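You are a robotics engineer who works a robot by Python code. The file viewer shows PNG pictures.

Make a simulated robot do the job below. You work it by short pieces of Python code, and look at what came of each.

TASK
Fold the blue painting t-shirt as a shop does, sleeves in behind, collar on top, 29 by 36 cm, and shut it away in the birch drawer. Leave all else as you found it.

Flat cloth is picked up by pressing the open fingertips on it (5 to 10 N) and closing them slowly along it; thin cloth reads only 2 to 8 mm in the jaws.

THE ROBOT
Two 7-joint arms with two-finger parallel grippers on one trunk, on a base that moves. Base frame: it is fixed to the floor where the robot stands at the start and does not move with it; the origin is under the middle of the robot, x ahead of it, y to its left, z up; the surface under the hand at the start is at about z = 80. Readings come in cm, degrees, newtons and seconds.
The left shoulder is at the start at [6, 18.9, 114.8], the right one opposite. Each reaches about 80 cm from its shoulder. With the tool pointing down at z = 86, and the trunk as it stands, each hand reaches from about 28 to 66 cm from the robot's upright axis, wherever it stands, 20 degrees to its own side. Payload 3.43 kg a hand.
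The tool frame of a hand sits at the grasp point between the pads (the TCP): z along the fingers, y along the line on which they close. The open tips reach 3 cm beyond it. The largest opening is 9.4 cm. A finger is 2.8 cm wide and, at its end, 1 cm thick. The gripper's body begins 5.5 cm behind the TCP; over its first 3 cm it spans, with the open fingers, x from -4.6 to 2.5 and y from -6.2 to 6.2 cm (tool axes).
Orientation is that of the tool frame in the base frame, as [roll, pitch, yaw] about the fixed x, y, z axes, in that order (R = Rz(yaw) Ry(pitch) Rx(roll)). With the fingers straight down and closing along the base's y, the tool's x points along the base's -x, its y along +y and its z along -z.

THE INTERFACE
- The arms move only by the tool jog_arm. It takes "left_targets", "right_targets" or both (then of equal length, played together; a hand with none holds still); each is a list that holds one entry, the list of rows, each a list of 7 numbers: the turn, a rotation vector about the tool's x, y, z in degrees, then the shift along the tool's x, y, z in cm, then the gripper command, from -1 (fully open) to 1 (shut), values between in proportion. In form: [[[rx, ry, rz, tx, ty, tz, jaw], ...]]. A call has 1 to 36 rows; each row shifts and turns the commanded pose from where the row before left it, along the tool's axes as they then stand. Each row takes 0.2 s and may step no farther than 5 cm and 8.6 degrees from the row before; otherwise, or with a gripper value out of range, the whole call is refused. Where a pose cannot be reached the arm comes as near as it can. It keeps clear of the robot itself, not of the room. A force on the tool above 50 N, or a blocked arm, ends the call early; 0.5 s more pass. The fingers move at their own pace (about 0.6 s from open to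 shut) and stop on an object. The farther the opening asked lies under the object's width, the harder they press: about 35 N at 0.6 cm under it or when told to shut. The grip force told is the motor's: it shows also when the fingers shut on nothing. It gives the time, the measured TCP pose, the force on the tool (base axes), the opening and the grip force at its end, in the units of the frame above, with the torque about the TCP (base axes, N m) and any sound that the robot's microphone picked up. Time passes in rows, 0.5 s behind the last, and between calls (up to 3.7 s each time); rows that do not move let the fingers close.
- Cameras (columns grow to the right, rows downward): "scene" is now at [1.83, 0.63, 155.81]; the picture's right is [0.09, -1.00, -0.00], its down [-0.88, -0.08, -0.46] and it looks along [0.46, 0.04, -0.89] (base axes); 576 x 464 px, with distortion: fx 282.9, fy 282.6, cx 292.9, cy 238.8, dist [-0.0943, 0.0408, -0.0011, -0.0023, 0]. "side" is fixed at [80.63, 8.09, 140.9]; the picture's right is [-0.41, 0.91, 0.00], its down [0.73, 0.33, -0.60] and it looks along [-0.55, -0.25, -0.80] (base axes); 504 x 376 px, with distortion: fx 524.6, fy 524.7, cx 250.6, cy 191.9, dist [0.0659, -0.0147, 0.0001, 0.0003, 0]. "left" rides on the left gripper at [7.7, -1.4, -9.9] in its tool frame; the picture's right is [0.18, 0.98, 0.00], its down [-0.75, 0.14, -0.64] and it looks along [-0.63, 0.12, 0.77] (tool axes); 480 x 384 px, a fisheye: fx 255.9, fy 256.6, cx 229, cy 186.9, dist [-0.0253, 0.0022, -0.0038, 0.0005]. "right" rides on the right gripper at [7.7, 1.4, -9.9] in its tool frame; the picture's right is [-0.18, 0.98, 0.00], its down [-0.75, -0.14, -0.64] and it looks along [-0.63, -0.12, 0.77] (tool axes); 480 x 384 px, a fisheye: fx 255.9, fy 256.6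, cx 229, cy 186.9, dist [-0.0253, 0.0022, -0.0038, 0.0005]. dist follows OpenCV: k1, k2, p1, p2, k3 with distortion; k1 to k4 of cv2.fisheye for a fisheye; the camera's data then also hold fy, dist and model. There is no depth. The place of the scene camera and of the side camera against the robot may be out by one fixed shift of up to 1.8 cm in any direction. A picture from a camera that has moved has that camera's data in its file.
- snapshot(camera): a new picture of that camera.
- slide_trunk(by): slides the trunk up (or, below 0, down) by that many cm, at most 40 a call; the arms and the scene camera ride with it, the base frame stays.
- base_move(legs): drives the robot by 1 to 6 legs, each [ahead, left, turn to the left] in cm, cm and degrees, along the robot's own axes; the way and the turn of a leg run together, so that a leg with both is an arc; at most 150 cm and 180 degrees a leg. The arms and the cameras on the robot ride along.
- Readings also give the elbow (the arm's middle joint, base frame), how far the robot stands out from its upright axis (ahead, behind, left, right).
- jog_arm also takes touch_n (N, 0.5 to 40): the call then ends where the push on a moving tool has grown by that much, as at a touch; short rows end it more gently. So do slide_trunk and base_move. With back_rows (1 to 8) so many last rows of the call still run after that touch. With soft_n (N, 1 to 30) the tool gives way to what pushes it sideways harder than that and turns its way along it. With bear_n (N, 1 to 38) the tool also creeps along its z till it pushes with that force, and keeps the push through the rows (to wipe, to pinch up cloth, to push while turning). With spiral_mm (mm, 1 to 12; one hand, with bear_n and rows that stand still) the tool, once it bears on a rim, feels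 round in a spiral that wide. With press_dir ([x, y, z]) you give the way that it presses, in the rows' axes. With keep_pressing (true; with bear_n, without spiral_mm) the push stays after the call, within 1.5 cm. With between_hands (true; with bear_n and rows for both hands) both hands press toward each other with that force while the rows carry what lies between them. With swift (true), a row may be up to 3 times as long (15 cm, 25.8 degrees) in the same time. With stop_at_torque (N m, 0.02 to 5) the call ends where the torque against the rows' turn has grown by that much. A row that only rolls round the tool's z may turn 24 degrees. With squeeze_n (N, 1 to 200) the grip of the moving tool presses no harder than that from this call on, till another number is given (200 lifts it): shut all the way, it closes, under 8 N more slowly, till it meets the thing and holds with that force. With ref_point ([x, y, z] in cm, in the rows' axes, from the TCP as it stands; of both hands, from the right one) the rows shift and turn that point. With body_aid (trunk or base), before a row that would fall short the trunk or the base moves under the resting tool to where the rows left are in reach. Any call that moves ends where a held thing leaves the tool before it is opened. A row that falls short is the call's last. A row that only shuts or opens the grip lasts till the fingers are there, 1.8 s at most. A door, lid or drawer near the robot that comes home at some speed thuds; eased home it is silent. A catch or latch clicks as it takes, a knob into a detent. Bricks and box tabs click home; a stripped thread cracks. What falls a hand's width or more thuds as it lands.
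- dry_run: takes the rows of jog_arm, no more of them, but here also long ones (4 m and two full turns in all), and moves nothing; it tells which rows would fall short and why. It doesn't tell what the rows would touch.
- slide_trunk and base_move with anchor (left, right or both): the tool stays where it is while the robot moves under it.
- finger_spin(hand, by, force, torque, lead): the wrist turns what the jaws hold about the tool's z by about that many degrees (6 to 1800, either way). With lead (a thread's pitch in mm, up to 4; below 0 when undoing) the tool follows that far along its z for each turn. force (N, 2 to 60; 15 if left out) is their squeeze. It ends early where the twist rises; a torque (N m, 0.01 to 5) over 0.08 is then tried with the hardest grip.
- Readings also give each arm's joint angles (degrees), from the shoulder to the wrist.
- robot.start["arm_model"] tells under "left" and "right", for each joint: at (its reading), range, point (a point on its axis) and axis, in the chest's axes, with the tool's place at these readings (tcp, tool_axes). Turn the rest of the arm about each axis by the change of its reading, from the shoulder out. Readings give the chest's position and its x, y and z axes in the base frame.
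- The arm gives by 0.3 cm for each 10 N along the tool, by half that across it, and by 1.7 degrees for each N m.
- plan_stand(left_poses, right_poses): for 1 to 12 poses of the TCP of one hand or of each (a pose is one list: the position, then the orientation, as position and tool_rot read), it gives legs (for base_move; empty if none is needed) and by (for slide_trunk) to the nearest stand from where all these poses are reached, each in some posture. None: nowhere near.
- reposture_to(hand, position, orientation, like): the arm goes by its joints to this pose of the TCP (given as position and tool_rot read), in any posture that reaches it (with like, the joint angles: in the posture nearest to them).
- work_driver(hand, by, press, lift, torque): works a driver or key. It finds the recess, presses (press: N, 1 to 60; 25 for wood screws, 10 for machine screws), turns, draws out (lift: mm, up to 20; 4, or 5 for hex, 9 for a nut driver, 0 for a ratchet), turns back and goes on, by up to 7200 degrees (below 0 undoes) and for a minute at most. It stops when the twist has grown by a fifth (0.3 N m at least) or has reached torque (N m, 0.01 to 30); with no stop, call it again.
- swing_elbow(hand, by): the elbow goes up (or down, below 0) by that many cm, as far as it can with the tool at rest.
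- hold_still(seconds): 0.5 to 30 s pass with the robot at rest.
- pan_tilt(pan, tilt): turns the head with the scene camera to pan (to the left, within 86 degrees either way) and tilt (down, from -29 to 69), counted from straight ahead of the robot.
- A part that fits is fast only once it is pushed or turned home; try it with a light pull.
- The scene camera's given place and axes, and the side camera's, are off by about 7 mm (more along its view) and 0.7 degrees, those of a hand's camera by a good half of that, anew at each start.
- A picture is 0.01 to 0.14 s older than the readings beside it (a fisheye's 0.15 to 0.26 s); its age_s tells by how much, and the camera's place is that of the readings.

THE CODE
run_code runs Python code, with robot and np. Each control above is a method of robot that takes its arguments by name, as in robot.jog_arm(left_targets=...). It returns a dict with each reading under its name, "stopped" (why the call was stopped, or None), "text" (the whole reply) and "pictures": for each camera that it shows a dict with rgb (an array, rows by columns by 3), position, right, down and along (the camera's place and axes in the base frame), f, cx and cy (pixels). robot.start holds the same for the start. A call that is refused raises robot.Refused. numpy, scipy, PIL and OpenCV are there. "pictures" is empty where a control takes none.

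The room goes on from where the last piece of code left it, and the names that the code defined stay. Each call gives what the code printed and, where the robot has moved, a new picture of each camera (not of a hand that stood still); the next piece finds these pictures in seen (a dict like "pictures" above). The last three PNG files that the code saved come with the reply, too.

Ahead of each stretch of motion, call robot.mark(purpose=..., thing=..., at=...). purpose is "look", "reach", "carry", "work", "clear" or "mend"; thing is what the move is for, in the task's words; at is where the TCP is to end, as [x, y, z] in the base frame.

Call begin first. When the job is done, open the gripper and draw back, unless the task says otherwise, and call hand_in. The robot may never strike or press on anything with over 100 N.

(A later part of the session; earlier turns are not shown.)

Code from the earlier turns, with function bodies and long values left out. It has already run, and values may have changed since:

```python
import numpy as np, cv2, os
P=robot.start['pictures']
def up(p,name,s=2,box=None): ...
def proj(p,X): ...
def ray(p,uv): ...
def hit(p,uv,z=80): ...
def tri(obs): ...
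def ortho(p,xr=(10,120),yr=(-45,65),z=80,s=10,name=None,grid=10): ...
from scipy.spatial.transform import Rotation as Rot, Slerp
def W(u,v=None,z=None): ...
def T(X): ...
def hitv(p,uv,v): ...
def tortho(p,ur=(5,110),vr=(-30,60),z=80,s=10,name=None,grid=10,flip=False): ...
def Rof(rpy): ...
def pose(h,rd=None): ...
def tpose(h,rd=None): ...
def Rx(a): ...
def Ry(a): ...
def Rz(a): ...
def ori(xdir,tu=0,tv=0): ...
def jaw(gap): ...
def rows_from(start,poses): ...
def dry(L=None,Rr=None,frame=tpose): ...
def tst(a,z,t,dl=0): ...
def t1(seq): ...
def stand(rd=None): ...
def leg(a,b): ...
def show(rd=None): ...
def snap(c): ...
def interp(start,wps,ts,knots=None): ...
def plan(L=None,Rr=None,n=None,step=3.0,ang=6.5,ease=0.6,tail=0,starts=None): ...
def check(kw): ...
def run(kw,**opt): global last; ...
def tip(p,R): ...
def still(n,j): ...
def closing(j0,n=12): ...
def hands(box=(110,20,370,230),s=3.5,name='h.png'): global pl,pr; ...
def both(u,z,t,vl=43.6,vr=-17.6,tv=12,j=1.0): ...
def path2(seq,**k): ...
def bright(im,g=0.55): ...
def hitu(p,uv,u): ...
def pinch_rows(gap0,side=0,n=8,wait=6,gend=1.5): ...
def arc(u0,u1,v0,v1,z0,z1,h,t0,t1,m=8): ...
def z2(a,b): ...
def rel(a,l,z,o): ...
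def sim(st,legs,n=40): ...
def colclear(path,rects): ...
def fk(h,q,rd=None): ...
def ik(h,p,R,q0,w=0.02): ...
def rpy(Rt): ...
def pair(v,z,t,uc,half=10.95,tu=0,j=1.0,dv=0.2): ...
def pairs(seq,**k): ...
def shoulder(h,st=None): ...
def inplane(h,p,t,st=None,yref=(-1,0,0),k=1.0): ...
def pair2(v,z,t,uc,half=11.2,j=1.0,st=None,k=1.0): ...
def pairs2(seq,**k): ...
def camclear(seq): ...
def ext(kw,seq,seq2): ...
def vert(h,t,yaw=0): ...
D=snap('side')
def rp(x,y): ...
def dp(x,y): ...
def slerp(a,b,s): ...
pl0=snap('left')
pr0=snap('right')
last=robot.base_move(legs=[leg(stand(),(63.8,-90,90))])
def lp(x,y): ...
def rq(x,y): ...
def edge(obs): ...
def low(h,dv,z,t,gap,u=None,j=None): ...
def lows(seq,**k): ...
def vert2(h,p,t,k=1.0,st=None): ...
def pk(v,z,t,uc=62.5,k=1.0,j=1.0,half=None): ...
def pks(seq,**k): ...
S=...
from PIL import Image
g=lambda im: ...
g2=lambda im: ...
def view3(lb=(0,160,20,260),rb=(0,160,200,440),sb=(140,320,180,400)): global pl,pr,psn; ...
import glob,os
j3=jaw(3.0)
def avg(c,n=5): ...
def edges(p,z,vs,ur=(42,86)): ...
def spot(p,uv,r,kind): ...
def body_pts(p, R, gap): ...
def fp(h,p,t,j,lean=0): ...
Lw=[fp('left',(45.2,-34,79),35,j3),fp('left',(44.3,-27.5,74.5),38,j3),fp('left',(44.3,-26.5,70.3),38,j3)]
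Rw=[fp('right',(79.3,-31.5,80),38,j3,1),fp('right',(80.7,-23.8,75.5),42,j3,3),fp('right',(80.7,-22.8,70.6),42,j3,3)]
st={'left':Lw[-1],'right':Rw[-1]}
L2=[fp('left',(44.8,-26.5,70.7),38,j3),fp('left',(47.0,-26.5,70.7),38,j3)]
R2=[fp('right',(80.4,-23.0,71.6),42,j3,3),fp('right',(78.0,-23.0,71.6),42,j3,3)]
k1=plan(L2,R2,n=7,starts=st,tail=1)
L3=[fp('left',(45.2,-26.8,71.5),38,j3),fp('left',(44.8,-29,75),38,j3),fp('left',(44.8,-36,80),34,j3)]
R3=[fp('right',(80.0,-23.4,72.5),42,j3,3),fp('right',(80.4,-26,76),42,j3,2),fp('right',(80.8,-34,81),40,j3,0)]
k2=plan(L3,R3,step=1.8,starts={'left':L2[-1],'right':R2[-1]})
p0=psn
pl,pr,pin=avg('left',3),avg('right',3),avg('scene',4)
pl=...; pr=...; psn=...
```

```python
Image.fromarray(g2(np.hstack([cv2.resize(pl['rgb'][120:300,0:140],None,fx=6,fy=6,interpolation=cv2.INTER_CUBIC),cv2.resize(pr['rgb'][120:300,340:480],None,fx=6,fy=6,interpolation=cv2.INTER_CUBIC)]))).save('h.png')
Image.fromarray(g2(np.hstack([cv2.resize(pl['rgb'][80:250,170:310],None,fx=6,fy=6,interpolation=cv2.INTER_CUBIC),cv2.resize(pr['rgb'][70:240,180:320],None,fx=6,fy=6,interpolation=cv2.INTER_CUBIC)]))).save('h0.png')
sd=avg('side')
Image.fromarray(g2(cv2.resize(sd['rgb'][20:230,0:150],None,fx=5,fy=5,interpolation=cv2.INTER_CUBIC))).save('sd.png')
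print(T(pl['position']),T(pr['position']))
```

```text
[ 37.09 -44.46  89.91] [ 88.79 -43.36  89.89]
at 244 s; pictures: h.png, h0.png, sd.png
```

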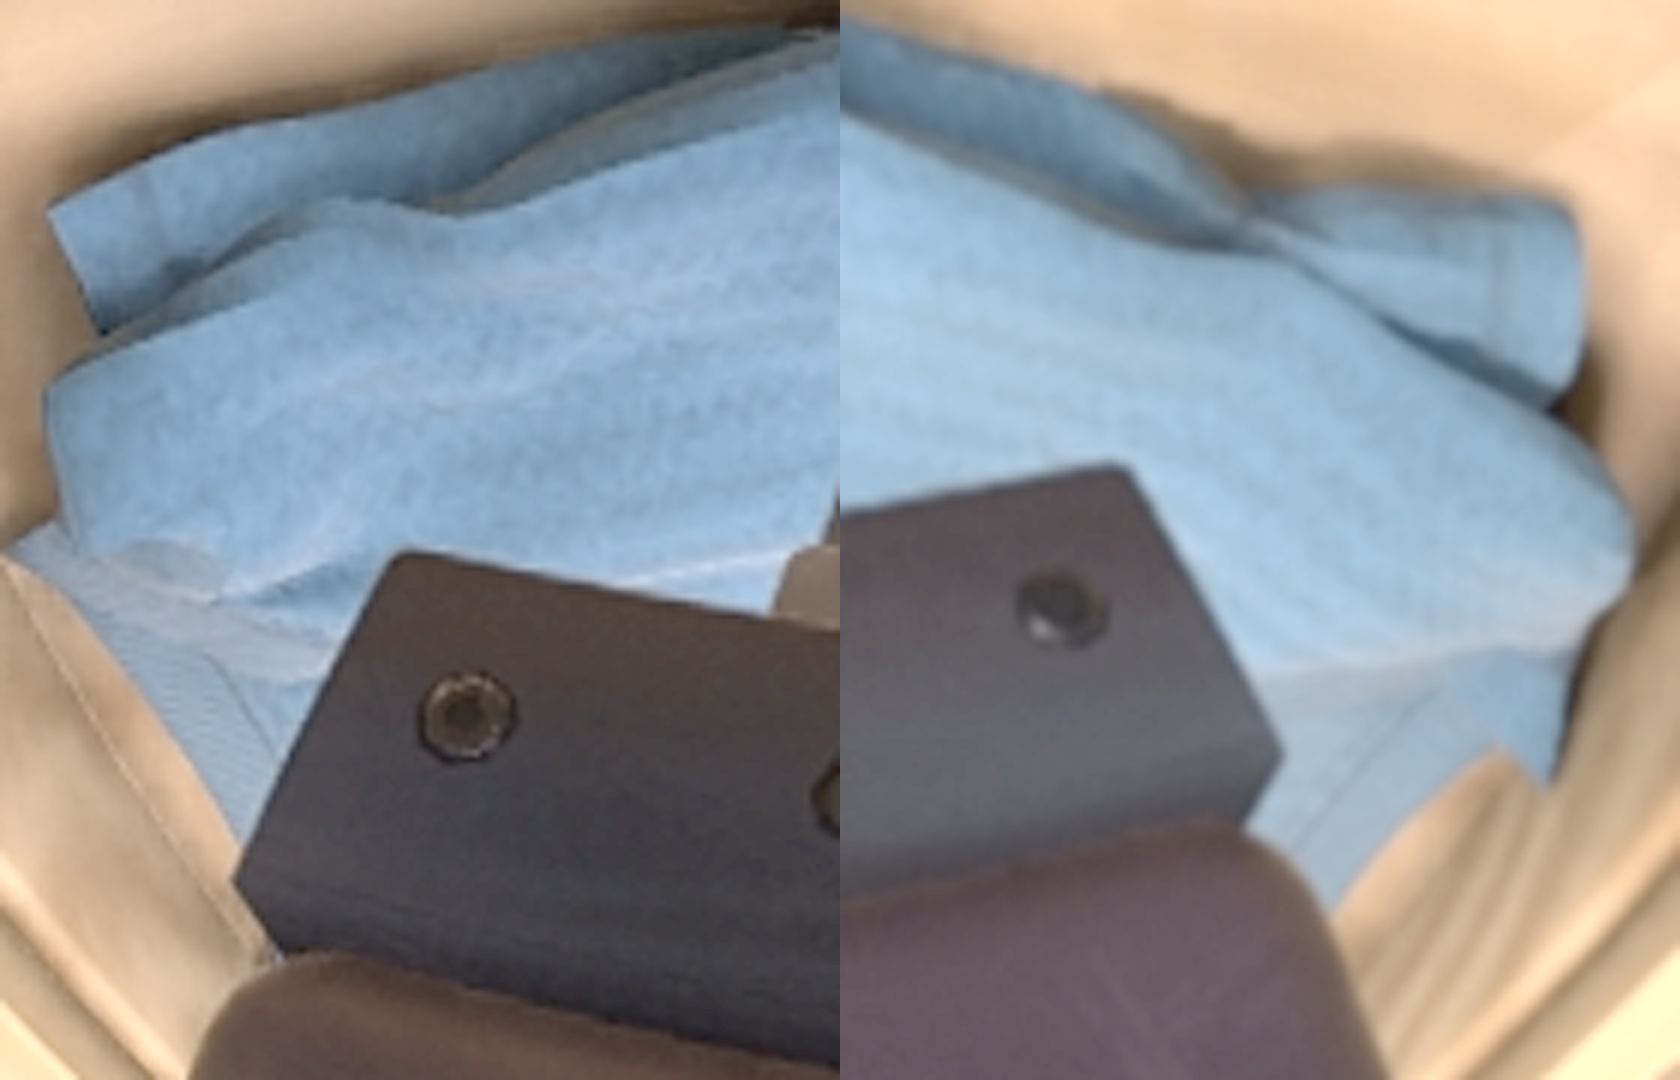

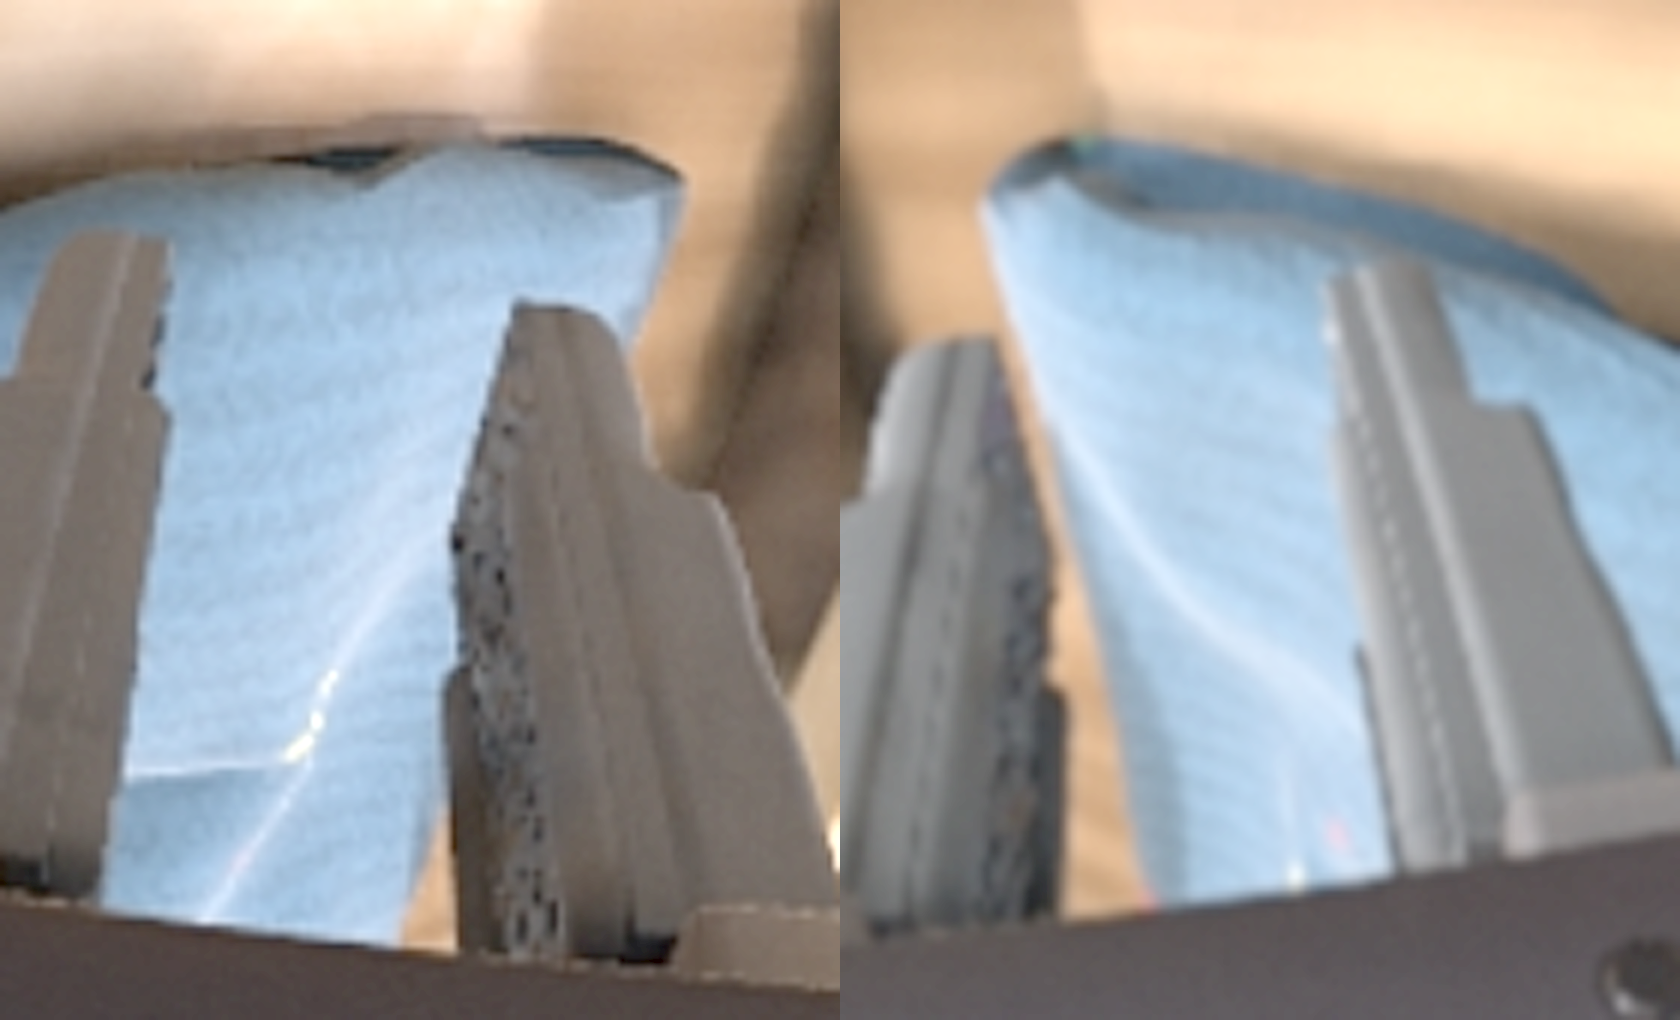

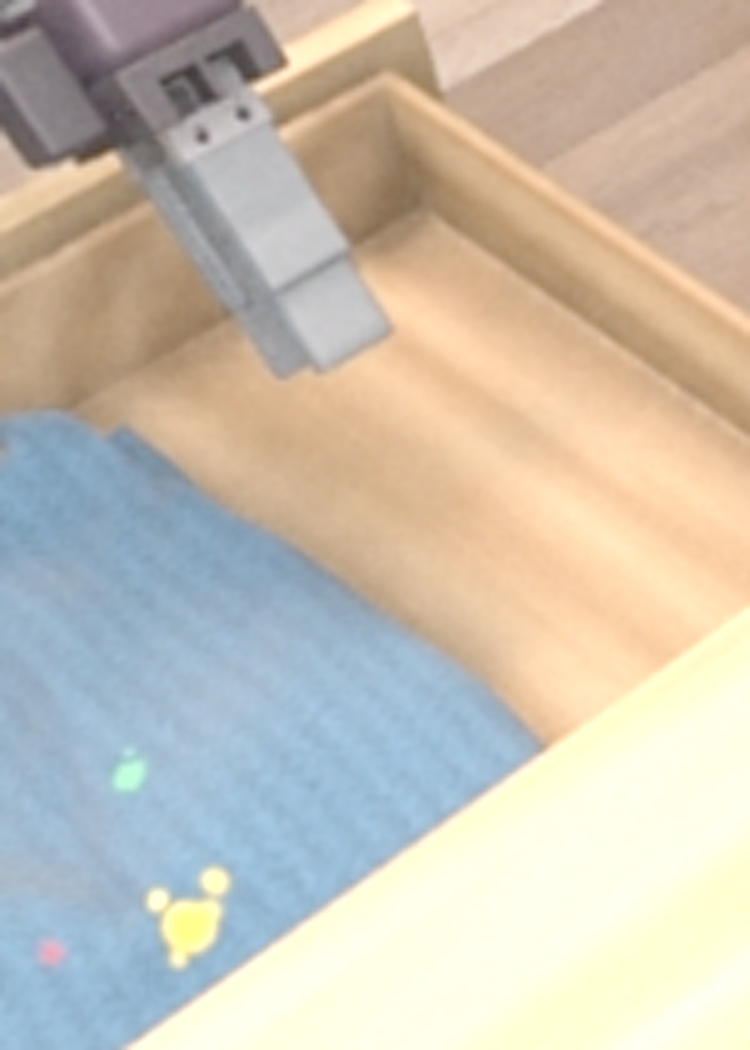

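```python
def camat(h,pos,rpy,like):
    R=Rot.from_euler('xyz',rpy,degrees=True).as_matrix()
    p0_,R0=pose(h);c=dict(like)
    D=R@R0.T
    c['position']=np.array(pos)+D@(np.array(like['position'])-p0_)
    for k in('right','down','along'): c[k]=D@np.array(like[k])
    return c
plA=camat('left',[30.63,-64.3,85.06],[151.4,3.4,160.0],pl);prA=camat('right',[55.93,-71.86,85.1],[-151.6,4.7,-15.7],pr)
print(T(plA['position']),T(prA['position']))
def t3(n,ob):
    X,e=tri(ob);print(n,T(X),e)
t3('L fold corner',[(pl,(170+685/6,80+182/6)),(plA,(110+800/3.2,30+155/3.2))])
t3('R fold corner',[(pr,(180+(985-840)/6,70+200/6)),(prA,(70+(984-896)/3.2,20+160/3.2))])
t3('L hem corner',[(pl,(48/6,120+210/6)),(plA,(90+435/5.5,40+90/5.5))])
t3('R hem corner',[(pr,(340+(1575-840)/6,120+205/6)),(prA,(200+(1362-880)/5.5,30+88/5.5))])
t3('yellow L',[(pl,(170+300/6,80+748/6)),(plA,(110+630/3.2,30+373/3.2))])
t3('red R',[(pr,(180+(1148-840)/6,70+903/6)),(prA,(145,176))])
for z in(68,69.3,70.5,72):
    print(z,'L neck',T(hit(pl,[(5/6,120+555/6)],z))[0],'wall foot',T(hit(pl,[(20/6,120+590/6),(200/6,120+865/6)],z))[:,1],'back neck',T(hit(pl,[(200/6,120+810/6)],z))[0],'R neck',T(hit(pr,[(340+(1550-840)/6,120+785/6)],z))[0],'foot',T(hit(pr,[(340+(1520-840)/6,120+800/6),(340+(1400-840)/6,120+930/6)],z))[:,1],'A foot',T(hit(prA,[(200+(1545-880)/5.5,30+300/5.5)],z))[:,1])
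print('table edge L',T(hit(pl,[(372,60),(345,150)],80)),T(hit(pl,[(358,60),(330,150)],77.2)))
```

```text
[ 40.97 -57.22  92.58] [ 84.36 -56.19  92.49]
L fold corner [ 47.77 -21.06  71.13] [array([0.7, 1.2]), array([-0.5, -0.9])]
R fold corner [ 77.83 -21.4   71.34] [array([-0.2,  0.2]), array([ 0.1, -0.2])]
L hem corner [ 47.32 -50.51  70.87] [array([0.4, 0.6]), array([-0.2, -0.6])]
R hem corner [ 77.83 -49.06  68.78] [array([-0.6,  0.9]), array([ 0.3, -0.9])]
yellow L [ 59.84 -28.74  72.07] [array([0.6, 0.7]), array([-0.4, -0.6])]
red R [ 53.62 -18.61  69.91] [array([-0.9,  0.9]), array([ 0.6, -0.9])]
68 L neck [ 54.98 -54.91  68.  ] wall foot [-54.98 -54.73] back neck [ 63.04 -53.91  68.  ] R neck [ 66.   -54.42  68.  ] foot [-54.03 -53.62] A foot [-52.03]
69.3 L neck [ 53.92 -54.29  69.3 ] wall foot [-54.35 -54.12] back neck [ 61.5  -53.35  69.3 ] R neck [ 67.35 -53.76  69.3 ] foot [-53.39 -53.01] A foot [-52.25]
70.5 L neck [ 52.94 -53.71  70.5 ] wall foot [-53.78 -53.56] back neck [ 60.08 -52.83  70.5 ] R neck [ 68.6  -53.16  70.5 ] foot [-52.81 -52.45] A foot [-52.46]
72 L neck [ 51.72 -53.    72.  ] wall foot [-53.06 -52.86] back neck [ 58.3  -52.19  72.  ] R neck [ 70.16 -52.4   72.  ] foot [-52.08 -51.75] A foot [-52.71]
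table edge L [[ 37.7  -22.35  80.  ]
 [ 47.83 -20.14  80.  ]] [[ 38.44 -19.47  77.2 ]
 [ 50.11 -17.77  77.2 ]]
at 244 s; pictures: none, as the robot has not moved
```

```python
G=globals()
for k,v in list(G.items()):
    if isinstance(v,dict) and 'rgb' in v: print(k,v['rgb'].shape,T(v['position']).round(1))
    elif isinstance(v,dict) and any(isinstance(x,dict) and 'rgb' in x for x in v.values()): print('dict',k,[(c,T(x['position']).round(1).tolist()) for c,x in v.items() if isinstance(x,dict) and 'rgb' in x])
print(os.getcwd())
for f in sorted(glob.glob('*.png'),key=os.path.getmtime): print(f,Image.open(f).size)
```

```text
dict seen [('scene', [63.7, -86.9, 154.5]), ('right', [88.8, -43.4, 89.9]), ('left', [37.1, -44.5, 89.9]), ('side', [74.0, 33.1, 140.9])]
dict P [('scene', [1.5, 1.2, 155.8]), ('right', [32.7, -10.1, 111.3]), ('left', [39.2, 19.8, 111.2]), ('side', [74.0, 33.1, 140.9])]
S1 (464, 576, 3) [  2.8  -9.1 160.3]
S2 (464, 576, 3) [ -2.1  -9.9 156.9]
S3 (464, 576, 3) [-13.1  10.9 156.8]
pl (384, 480, 3) [ 37.1 -44.5  89.9]
pr (384, 480, 3) [ 88.8 -43.4  89.9]
S (464, 576, 3) [ 63.7 -86.9 154.3]
D (376, 504, 3) [ 74.   33.1 140.9]
p (464, 576, 3) [ 63.7 -86.8 154.5]
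p0 (464, 576, 3) [ 63.7 -87.1 154.5]
pl0 (384, 480, 3) [ 45.9 -59.   88.1]
pr0 (384, 480, 3) [ 85.9 -59.   88.2]
dict ps [('scene', [63.7, -86.9, 154.3]), ('side', [74.0, 33.1, 140.9]), ('left', [41.5, -35.6, 105.5]), ('right', [83.5, -34.5, 105.6])]
psn (464, 576, 3) [ 63.7 -86.9 154.5]
sd (376, 504, 3) [ 74.   33.1 140.9]
pin (464, 576, 3) [ 63.7 -86.8 154.5]
plA (384, 480, 3) [ 41.  -57.2  92.6]
prA (384, 480, 3) [ 84.4 -56.2  92.5]
dict G [('S1', [2.8, -9.1, 160.3]), ('S2', [-2.1, -9.9, 156.9]), ('S3', [-13.1, 10.9, 156.8]), ('pl', [37.1, -44.5, 89.9]), ('pr', [88.8, -43.4, 89.9]), ('S', [63.7, -86.9, 154.3]), ('D', [74.0, 33.1, 140.9]), ('p', [63.7, -86.8, 154.5]), ('p0', [63.7, -87.1, 154.5]), ('pl0', [45.9, -59.0, 88.1]), ('pr0', [85.9, -59.0, 88.2]), ('psn', [63.7, -86.9, 154.5]), ('sd', [74.0, 33.1, 140.9]), ('pin', [63.7, -86.8, 154.5]), ('plA', [41.0, -57.2, 92.6]), ('prA', [84.4, -56.2, 92.5])]
/workdir/runs/start0
o3.png (1800, 1050)
c.png (1200, 840)
l.png (1120, 1040)
r.png (1600, 640)
d.png (1040, 1040)
o1.png (1430, 825)
sc.png (1152, 928)
hh.png (1440, 576)
s.png (1100, 850)
o.png (864, 900)
o2.png (1728, 756)
h.png (1680, 1080)
h0.png (1680, 1020)
sd.png (750, 1050)
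at 244 s; pictures: none, as the robot has not moved
```

View /workdir/runs/start0/o1.png

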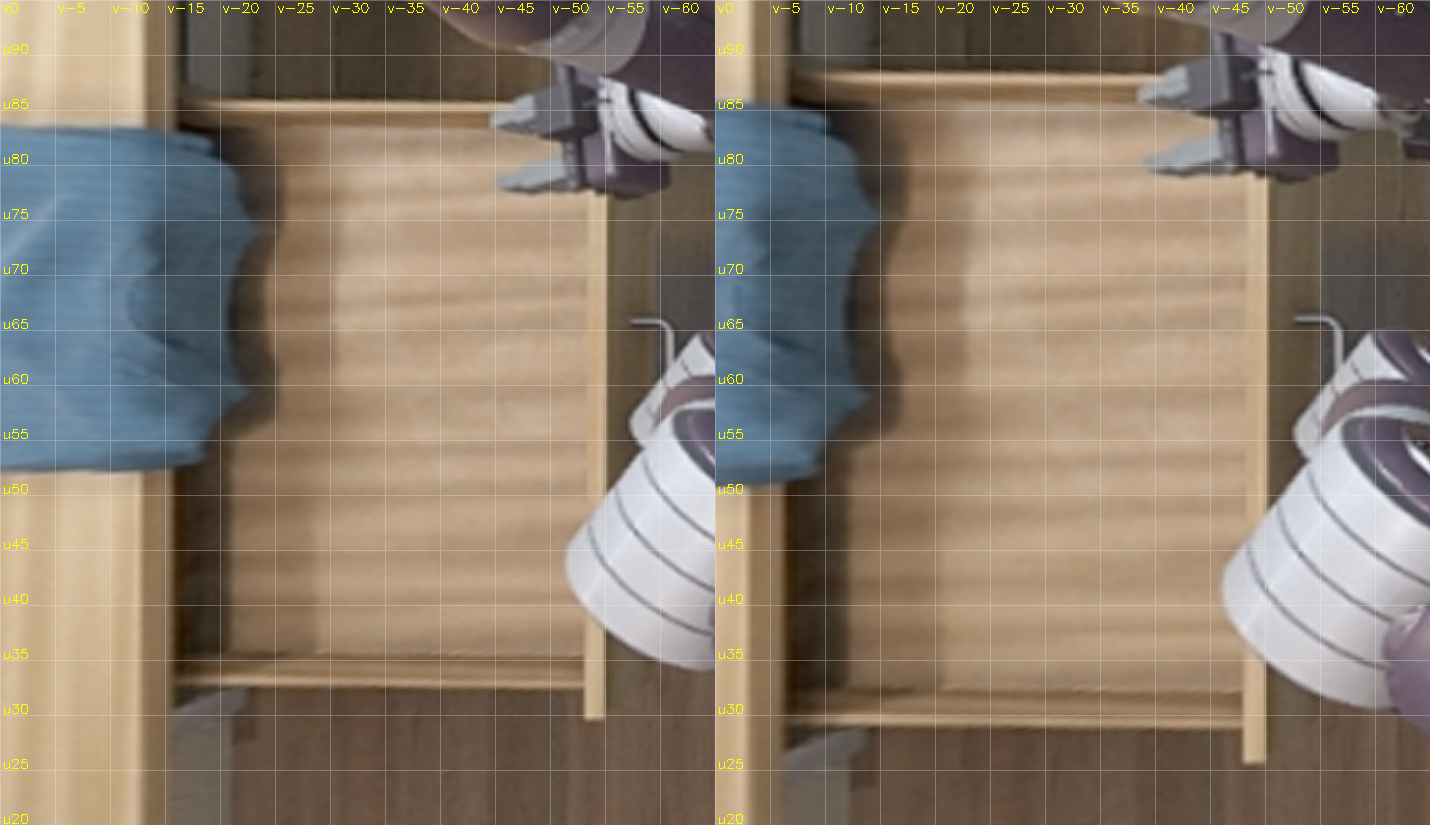

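View /workdir/runs/start0/o3.png

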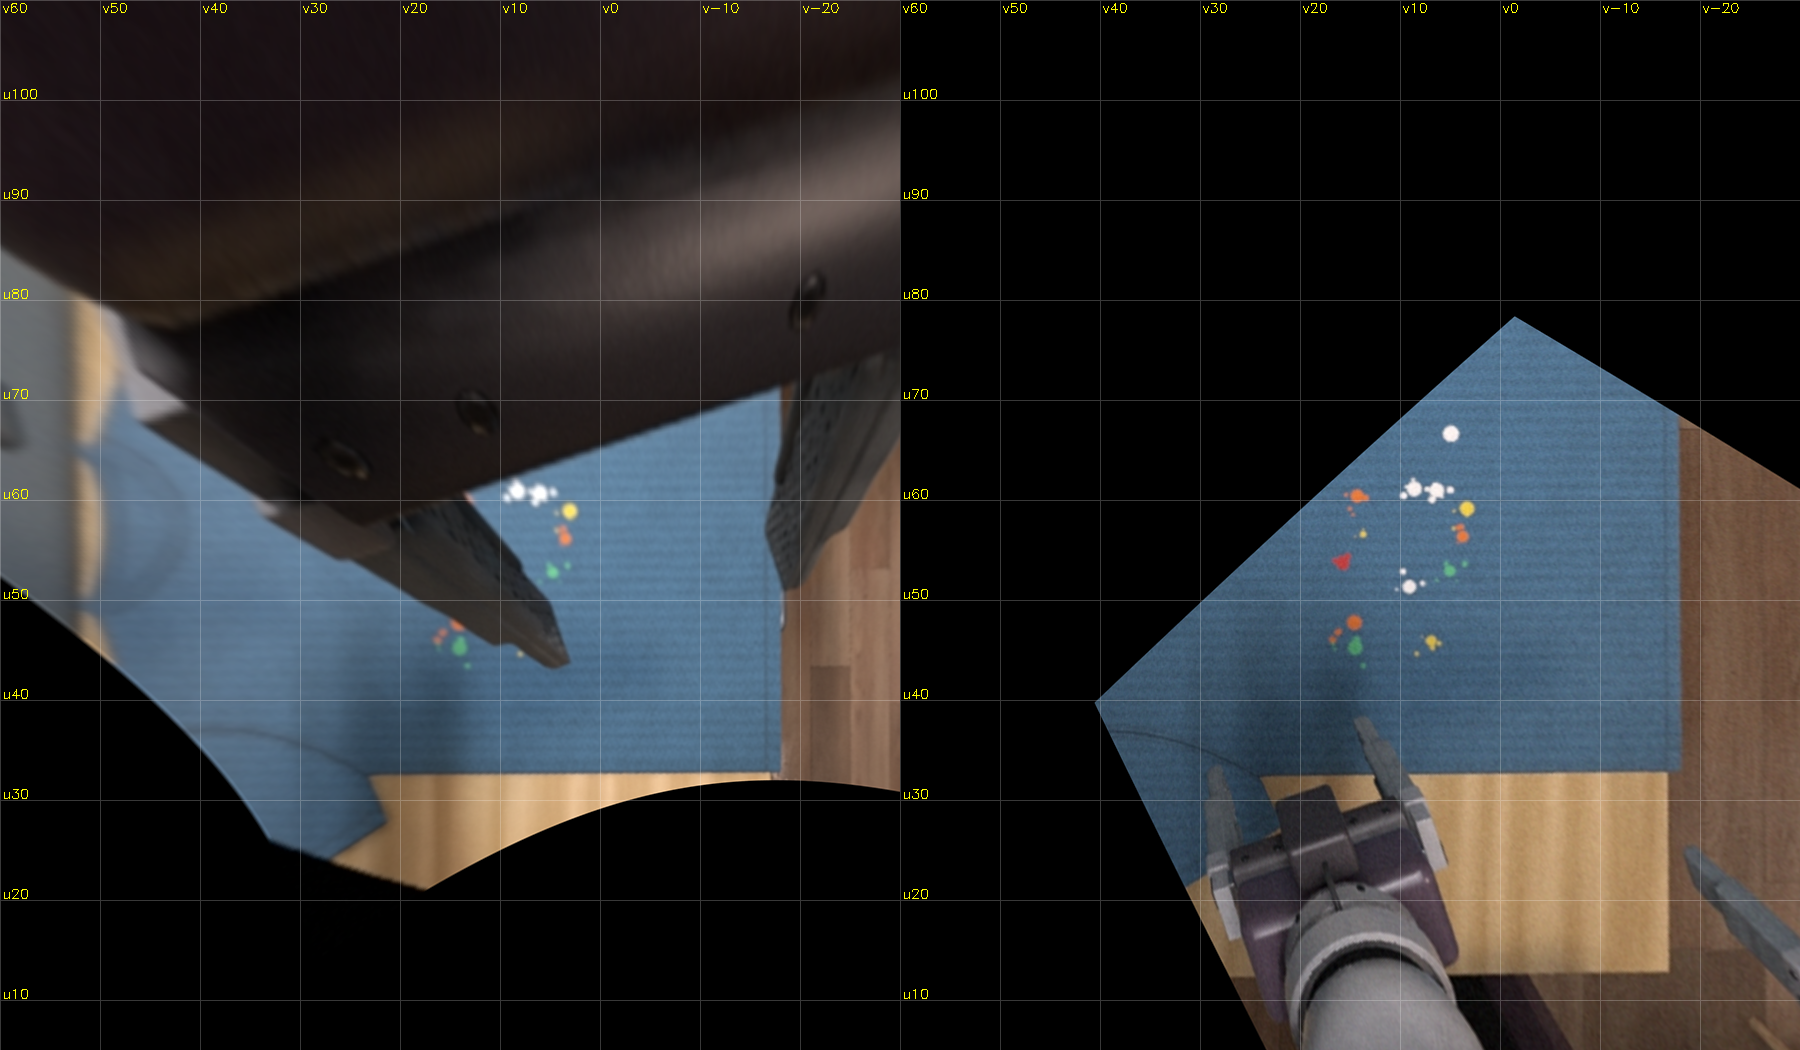

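```python
Image.fromarray(g(np.hstack([pl0['rgb'],pr0['rgb']]))).resize((1728,691),Image.LANCZOS).save('h.png')
Image.fromarray(g(np.hstack([tortho(S,(40,86),(-32,20),82,16,None,5),tortho(D,(40,86),(-32,20),82,16,None,5)]))).save('o.png')
Image.fromarray(g(np.hstack([tortho(P['side'],(5,110),(-30,55),80.5,8,None,10),tortho(P['scene'],(5,110),(-30,55),80.5,8,None,10)]))).save('o2.png')
```

```text
at 244 s; pictures: h.png, o.png, o2.png
```

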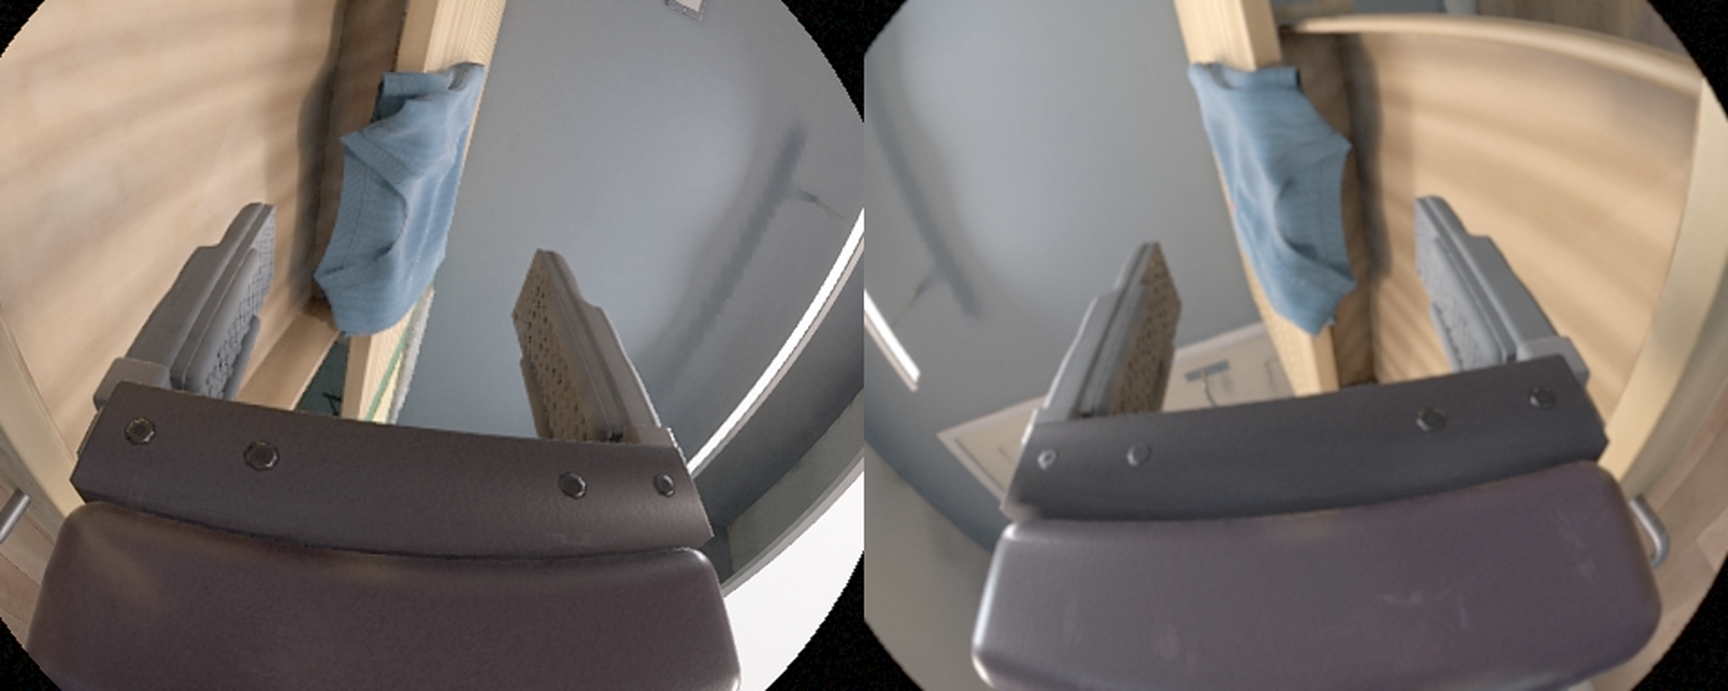

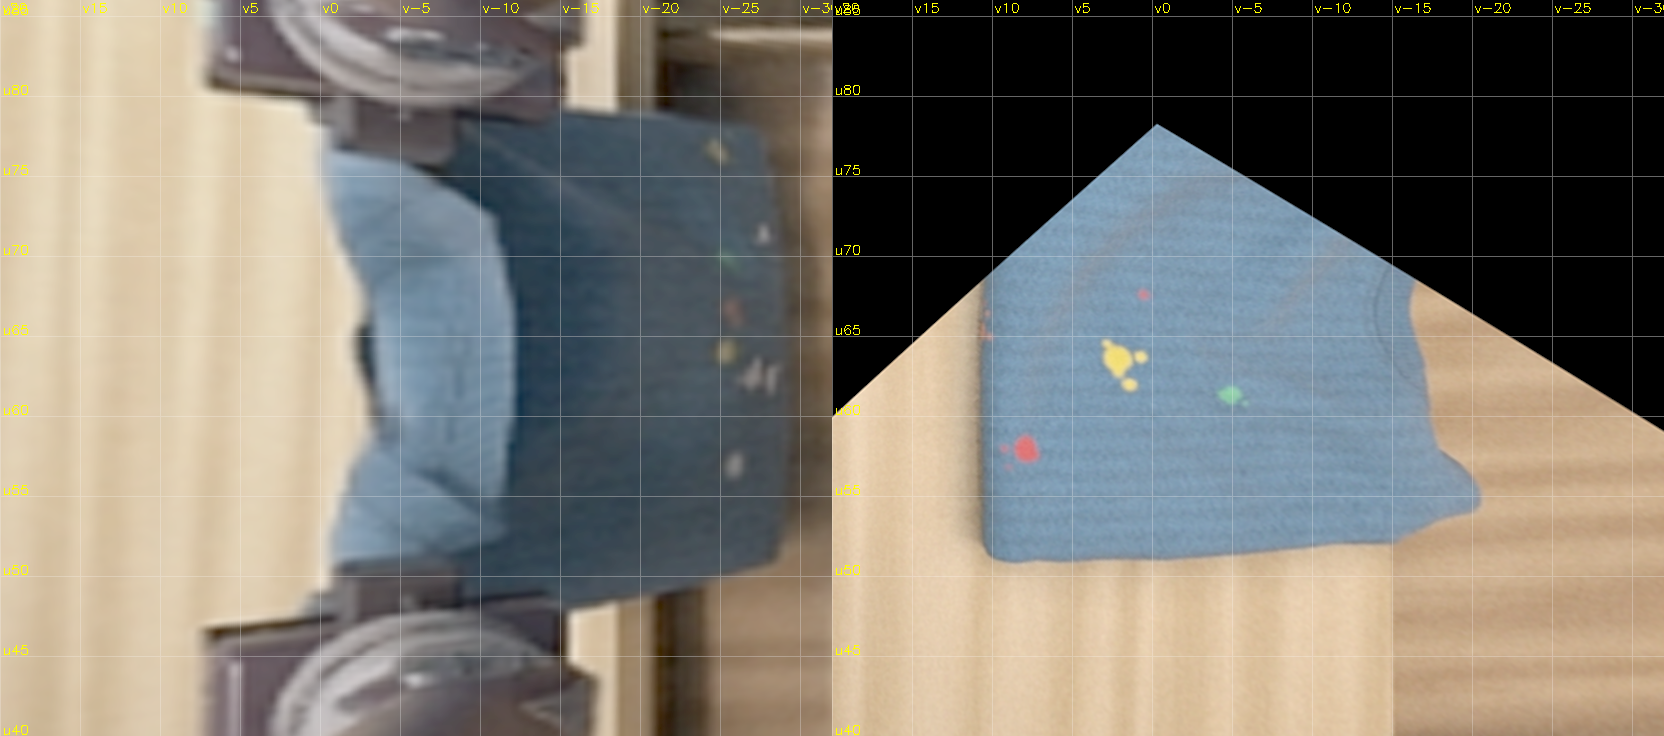

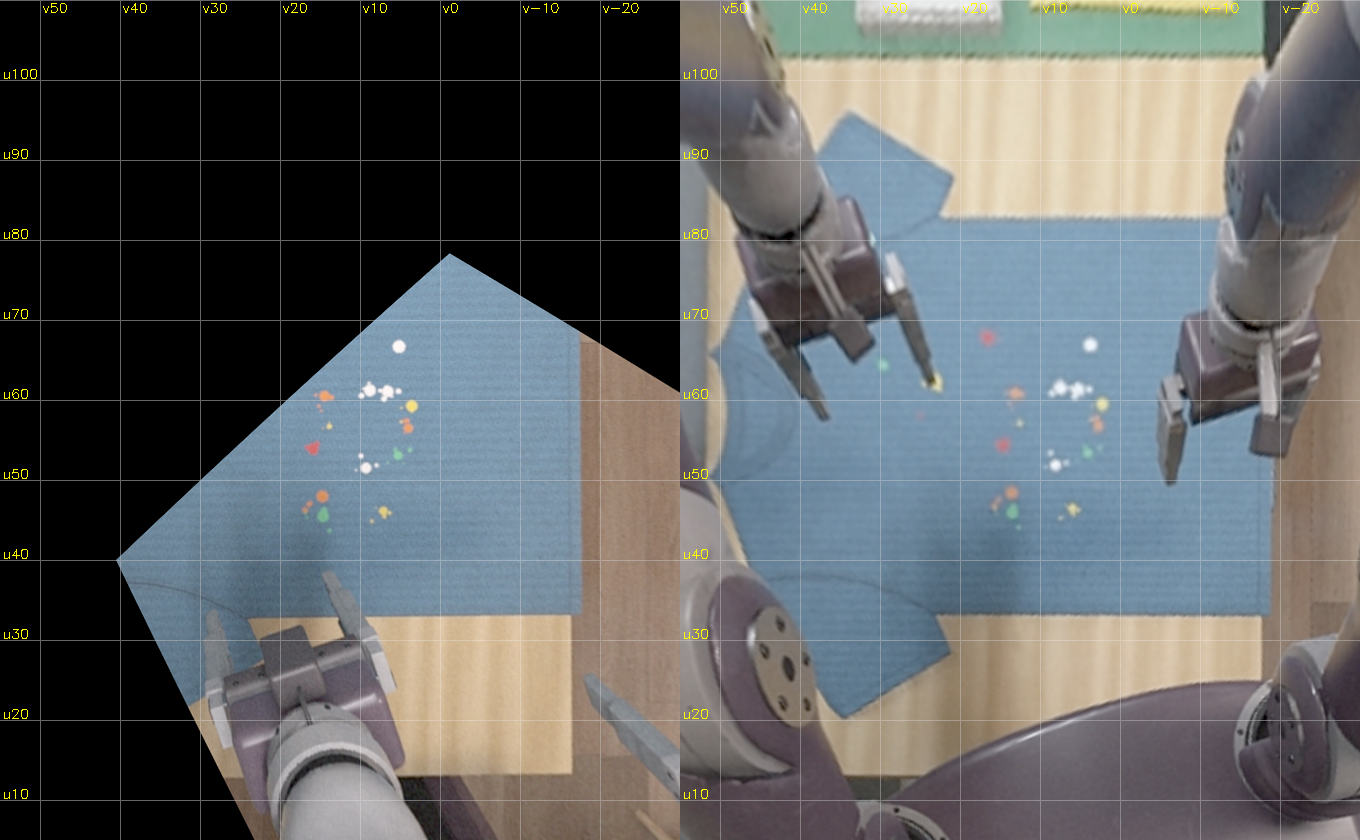

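```python
pre={'scene':psn,'left':pl,'right':pr,'side':sd}
qL=np.array(last['left_joint angles']);qR=np.array(last['right_joint angles'])
Lw=[fp('left',(50.8,-27,75.5),41,1),fp('left',(52.0,-24.2,70.9),42,1)]
Rw=[fp('right',(74.6,-26.8,76),44,1),fp('right',(73.4,-24.3,71.4),45,1)]
for h,w,q in(('left',Lw+[fp('left',(52.0,-20.3,70.3),42,1)],qL),('right',Rw+[fp('right',(73.4,-19.3,70.8),45,1)],qR)):
    for p,R,j in w:
        q,e=ik(h,p,R,q);B,F,C=body_pts(p+3*R[:,2],R,0)
        print(h,R[:,2].round(2),q.round(0),round(e,2),'low',B[:,2].min().round(1),'vmax',B[:,1].max().round(1),'F',F[:,2].min().round(1),'cam',C.round(1))
kw=plan(Lw,Rw,step=1.7)
if check(kw):
    robot.mark(purpose='reach',thing='blue painting t-shirt',at=list(map(float,W(*Lw[-1][0]))))
    run(kw)
    pl,pr,psn=avg('left',3),avg('right',3),avg('scene',3)
    Image.fromarray(g(tortho(psn,(38,88),(-58,-10),71.5,18,None,5))).save('o.png')
    Image.fromarray(g2(np.hstack([cv2.resize(pl['rgb'][70:240,100:340],None,fx=3.6,fy=3.6,interpolation=cv2.INTER_CUBIC),cv2.resize(pr['rgb'][70:240,130:370],None,fx=3.6,fy=3.6,interpolation=cv2.INTER_CUBIC)]))).save('h.png')
```

```text
left [ 0.07  0.65 -0.75] [ -6.  60.  26.  75.  -0. -22. -85.] 0.0 low 77.7 vmax -27.7 F 74.8 cam [ 42.2 -35.1  84.8]
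left [ 0.08  0.66 -0.74] [ -7.  74.  21.  62.  -0. -19. -85.] 0.0 low 72.9 vmax -25.1 F 70.1 cam [ 43.3 -32.3  80. ]
left [ 0.08  0.66 -0.74] [ -7.  83.  14.  51.  -1. -10. -85.] 0.0 low 72.3 vmax -21.2 F 69.6 cam [ 43.3 -28.5  79.4]
right [-0.09  0.69 -0.72] [ -8.  50.  51.  54.   0. -20. -84.] 0.0 low 77.7 vmax -28.0 F 75.2 cam [ 83.5 -35.2  84.8]
right [-0.11  0.7  -0.71] [ -9.  65.  44.  44.   0. -18. -84.] 0.0 low 72.9 vmax -25.6 F 70.6 cam [ 82.4 -32.7  79.9]
right [-0.1   0.7  -0.71] [ -8.  79.  30.  33.   0.  -7. -84.] 0.0 low 72.3 vmax -20.7 F 70.0 cam [ 82.3 -27.8  79.4]
left_targets 12 max ang 1.3 step 1.8
right_targets 12 max ang 0.9 step 1.7
every row is in reach
t 246.7 stopped: None stand [ 63.51 -89.88  90.4 ] chest z 112.31 out [67.0, 25.0, 27.0, 26.0]
left p [ 51.7  -26.19  73.2 ] z [ 0.08  0.66 -0.74] x [-1.    0.05 -0.06] F [-0.54  0.03  0.9 ] gap 0.0 grip 27.5 q [-7.0, 75.1, 16.6, 66.7, 0.5, -20.5, -85.5]
right p [ 73.69 -26.38  73.54] z [-0.1   0.7  -0.71] x [ 0.99  0.07 -0.07] F [-0.66 -1.49  1.9 ] gap 0.0 grip 25.5 q [-8.8, 63.9, 46.0, 42.8, 1.2, -18.1, -84.9]
  >> left joints allow a turn about the tool's z of: [80.0, -250.0]
  >> right joints allow a turn about the tool's z of: [250.0, -80.0]
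at 247 s; pictures: scene, right, left, side, o.png, h.png
```

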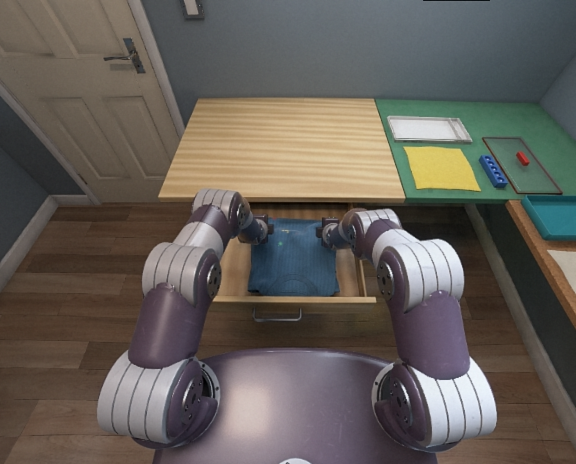

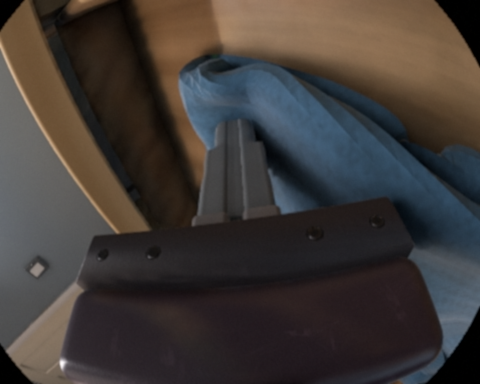

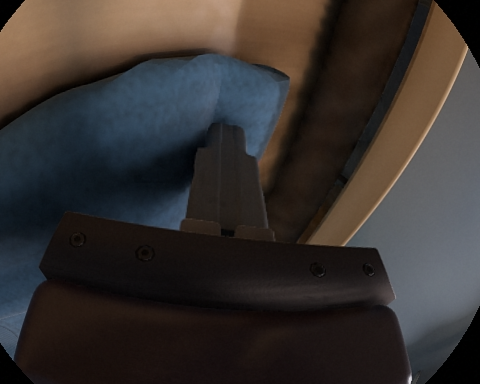

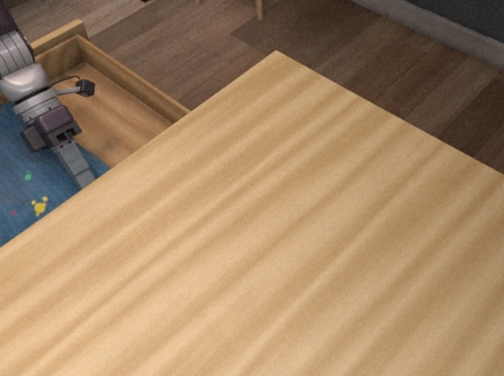

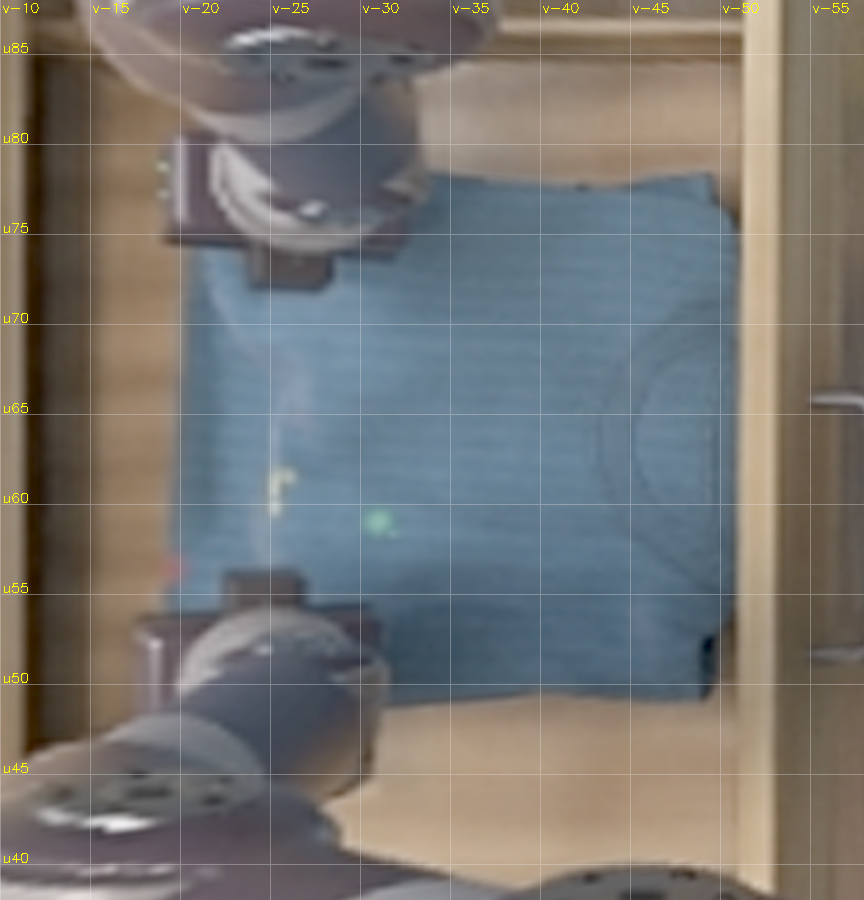

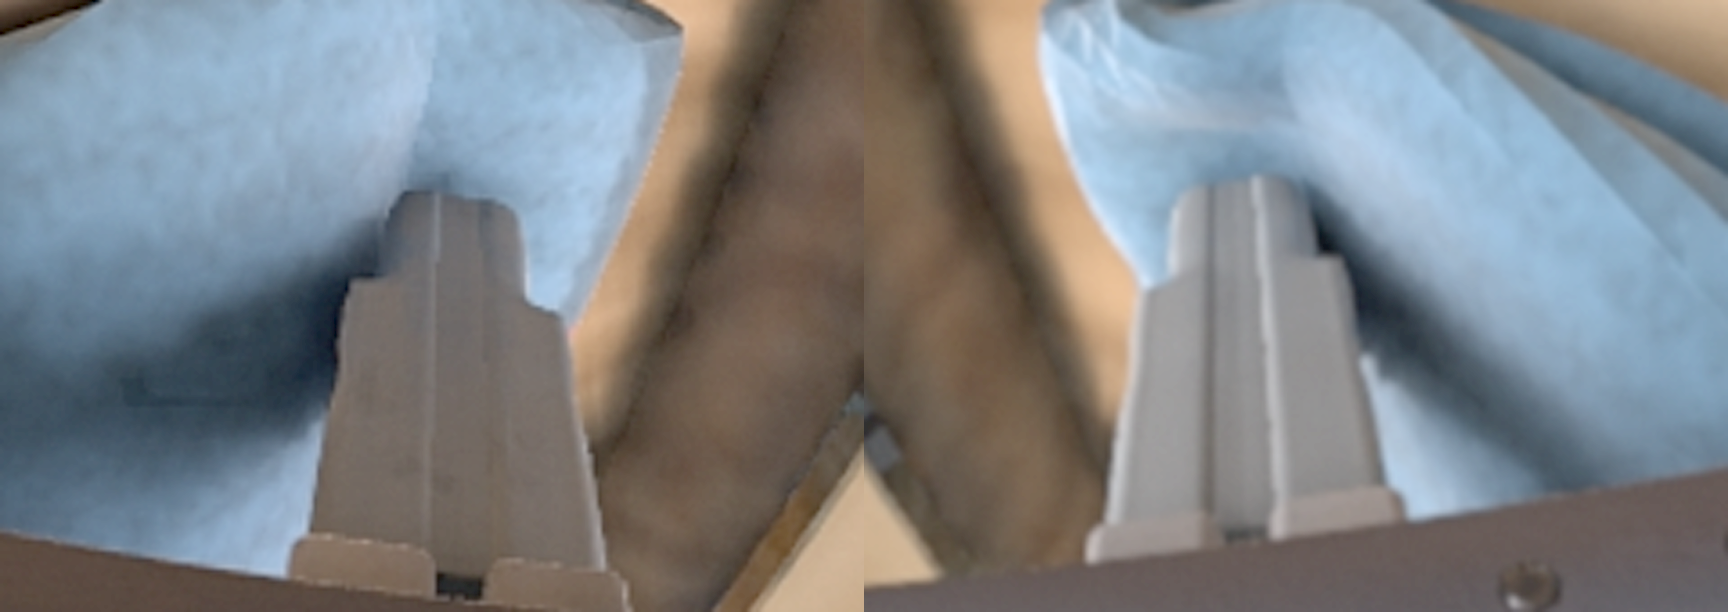

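```python
def drag_rows(h,d,n,pre=0):
    p,R=tpose(h);s=R.T@np.array(d,float)/n
    return [[[0,0,0,0,0,0,1.0]]*pre+[[0,0,0,*map(float,s),1.0]]*n]
kw={'left_targets':drag_rows('left',(0,1.6,0),5,3),'right_targets':drag_rows('right',(0,2.0,0),5,3)}
robot.mark(purpose='work',thing='blue painting t-shirt',at=list(map(float,W(51.7,-23,72.7))))
run(kw,bear_n=4)
pl,pr,psn=avg('left',3),avg('right',3),avg('scene',3);sd=avg('side',3)
Image.fromarray(g(np.hstack([tortho(pre['scene'],(42,84),(-56,-10),71.5,18,None,5),tortho(psn,(42,84),(-56,-10),71.5,18,None,5)]))).save('o.png')
Image.fromarray(g(np.hstack([cv2.resize(pl['rgb'][20:240,20:340],None,fx=2.8,fy=2.8,interpolation=cv2.INTER_CUBIC),cv2.resize(pr['rgb'][20:240,140:460],None,fx=2.8,fy=2.8,interpolation=cv2.INTER_CUBIC)]))).save('h.png')
```

```text
t 248.9 stopped: None stand [ 63.51 -89.88  90.4 ] chest z 112.3 out [68.0, 25.0, 27.0, 26.0]
left p [ 51.68 -24.5   73.06] z [ 0.08  0.66 -0.74] x [-1.    0.05 -0.06] F [-0.09 -0.03  0.5 ] gap 0.0 grip 27.1 q [-6.7, 78.1, 14.3, 62.3, 0.0, -16.7, -85.2]
right p [ 73.73 -24.68  73.74] z [-0.1   0.7  -0.71] x [ 0.99  0.07 -0.07] F [-1.04 -1.61  1.  ] gap 0.0 grip 25.0 q [-8.4, 67.1, 42.5, 40.0, 0.3, -14.8, -84.2]
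  >> left joints allow a turn about the tool's z of: [80.0, -250.0]
  >> right joints allow a turn about the tool's z of: [250.0, -90.0]
at 249 s; pictures: scene, right, left, side, o.png, h.png
```

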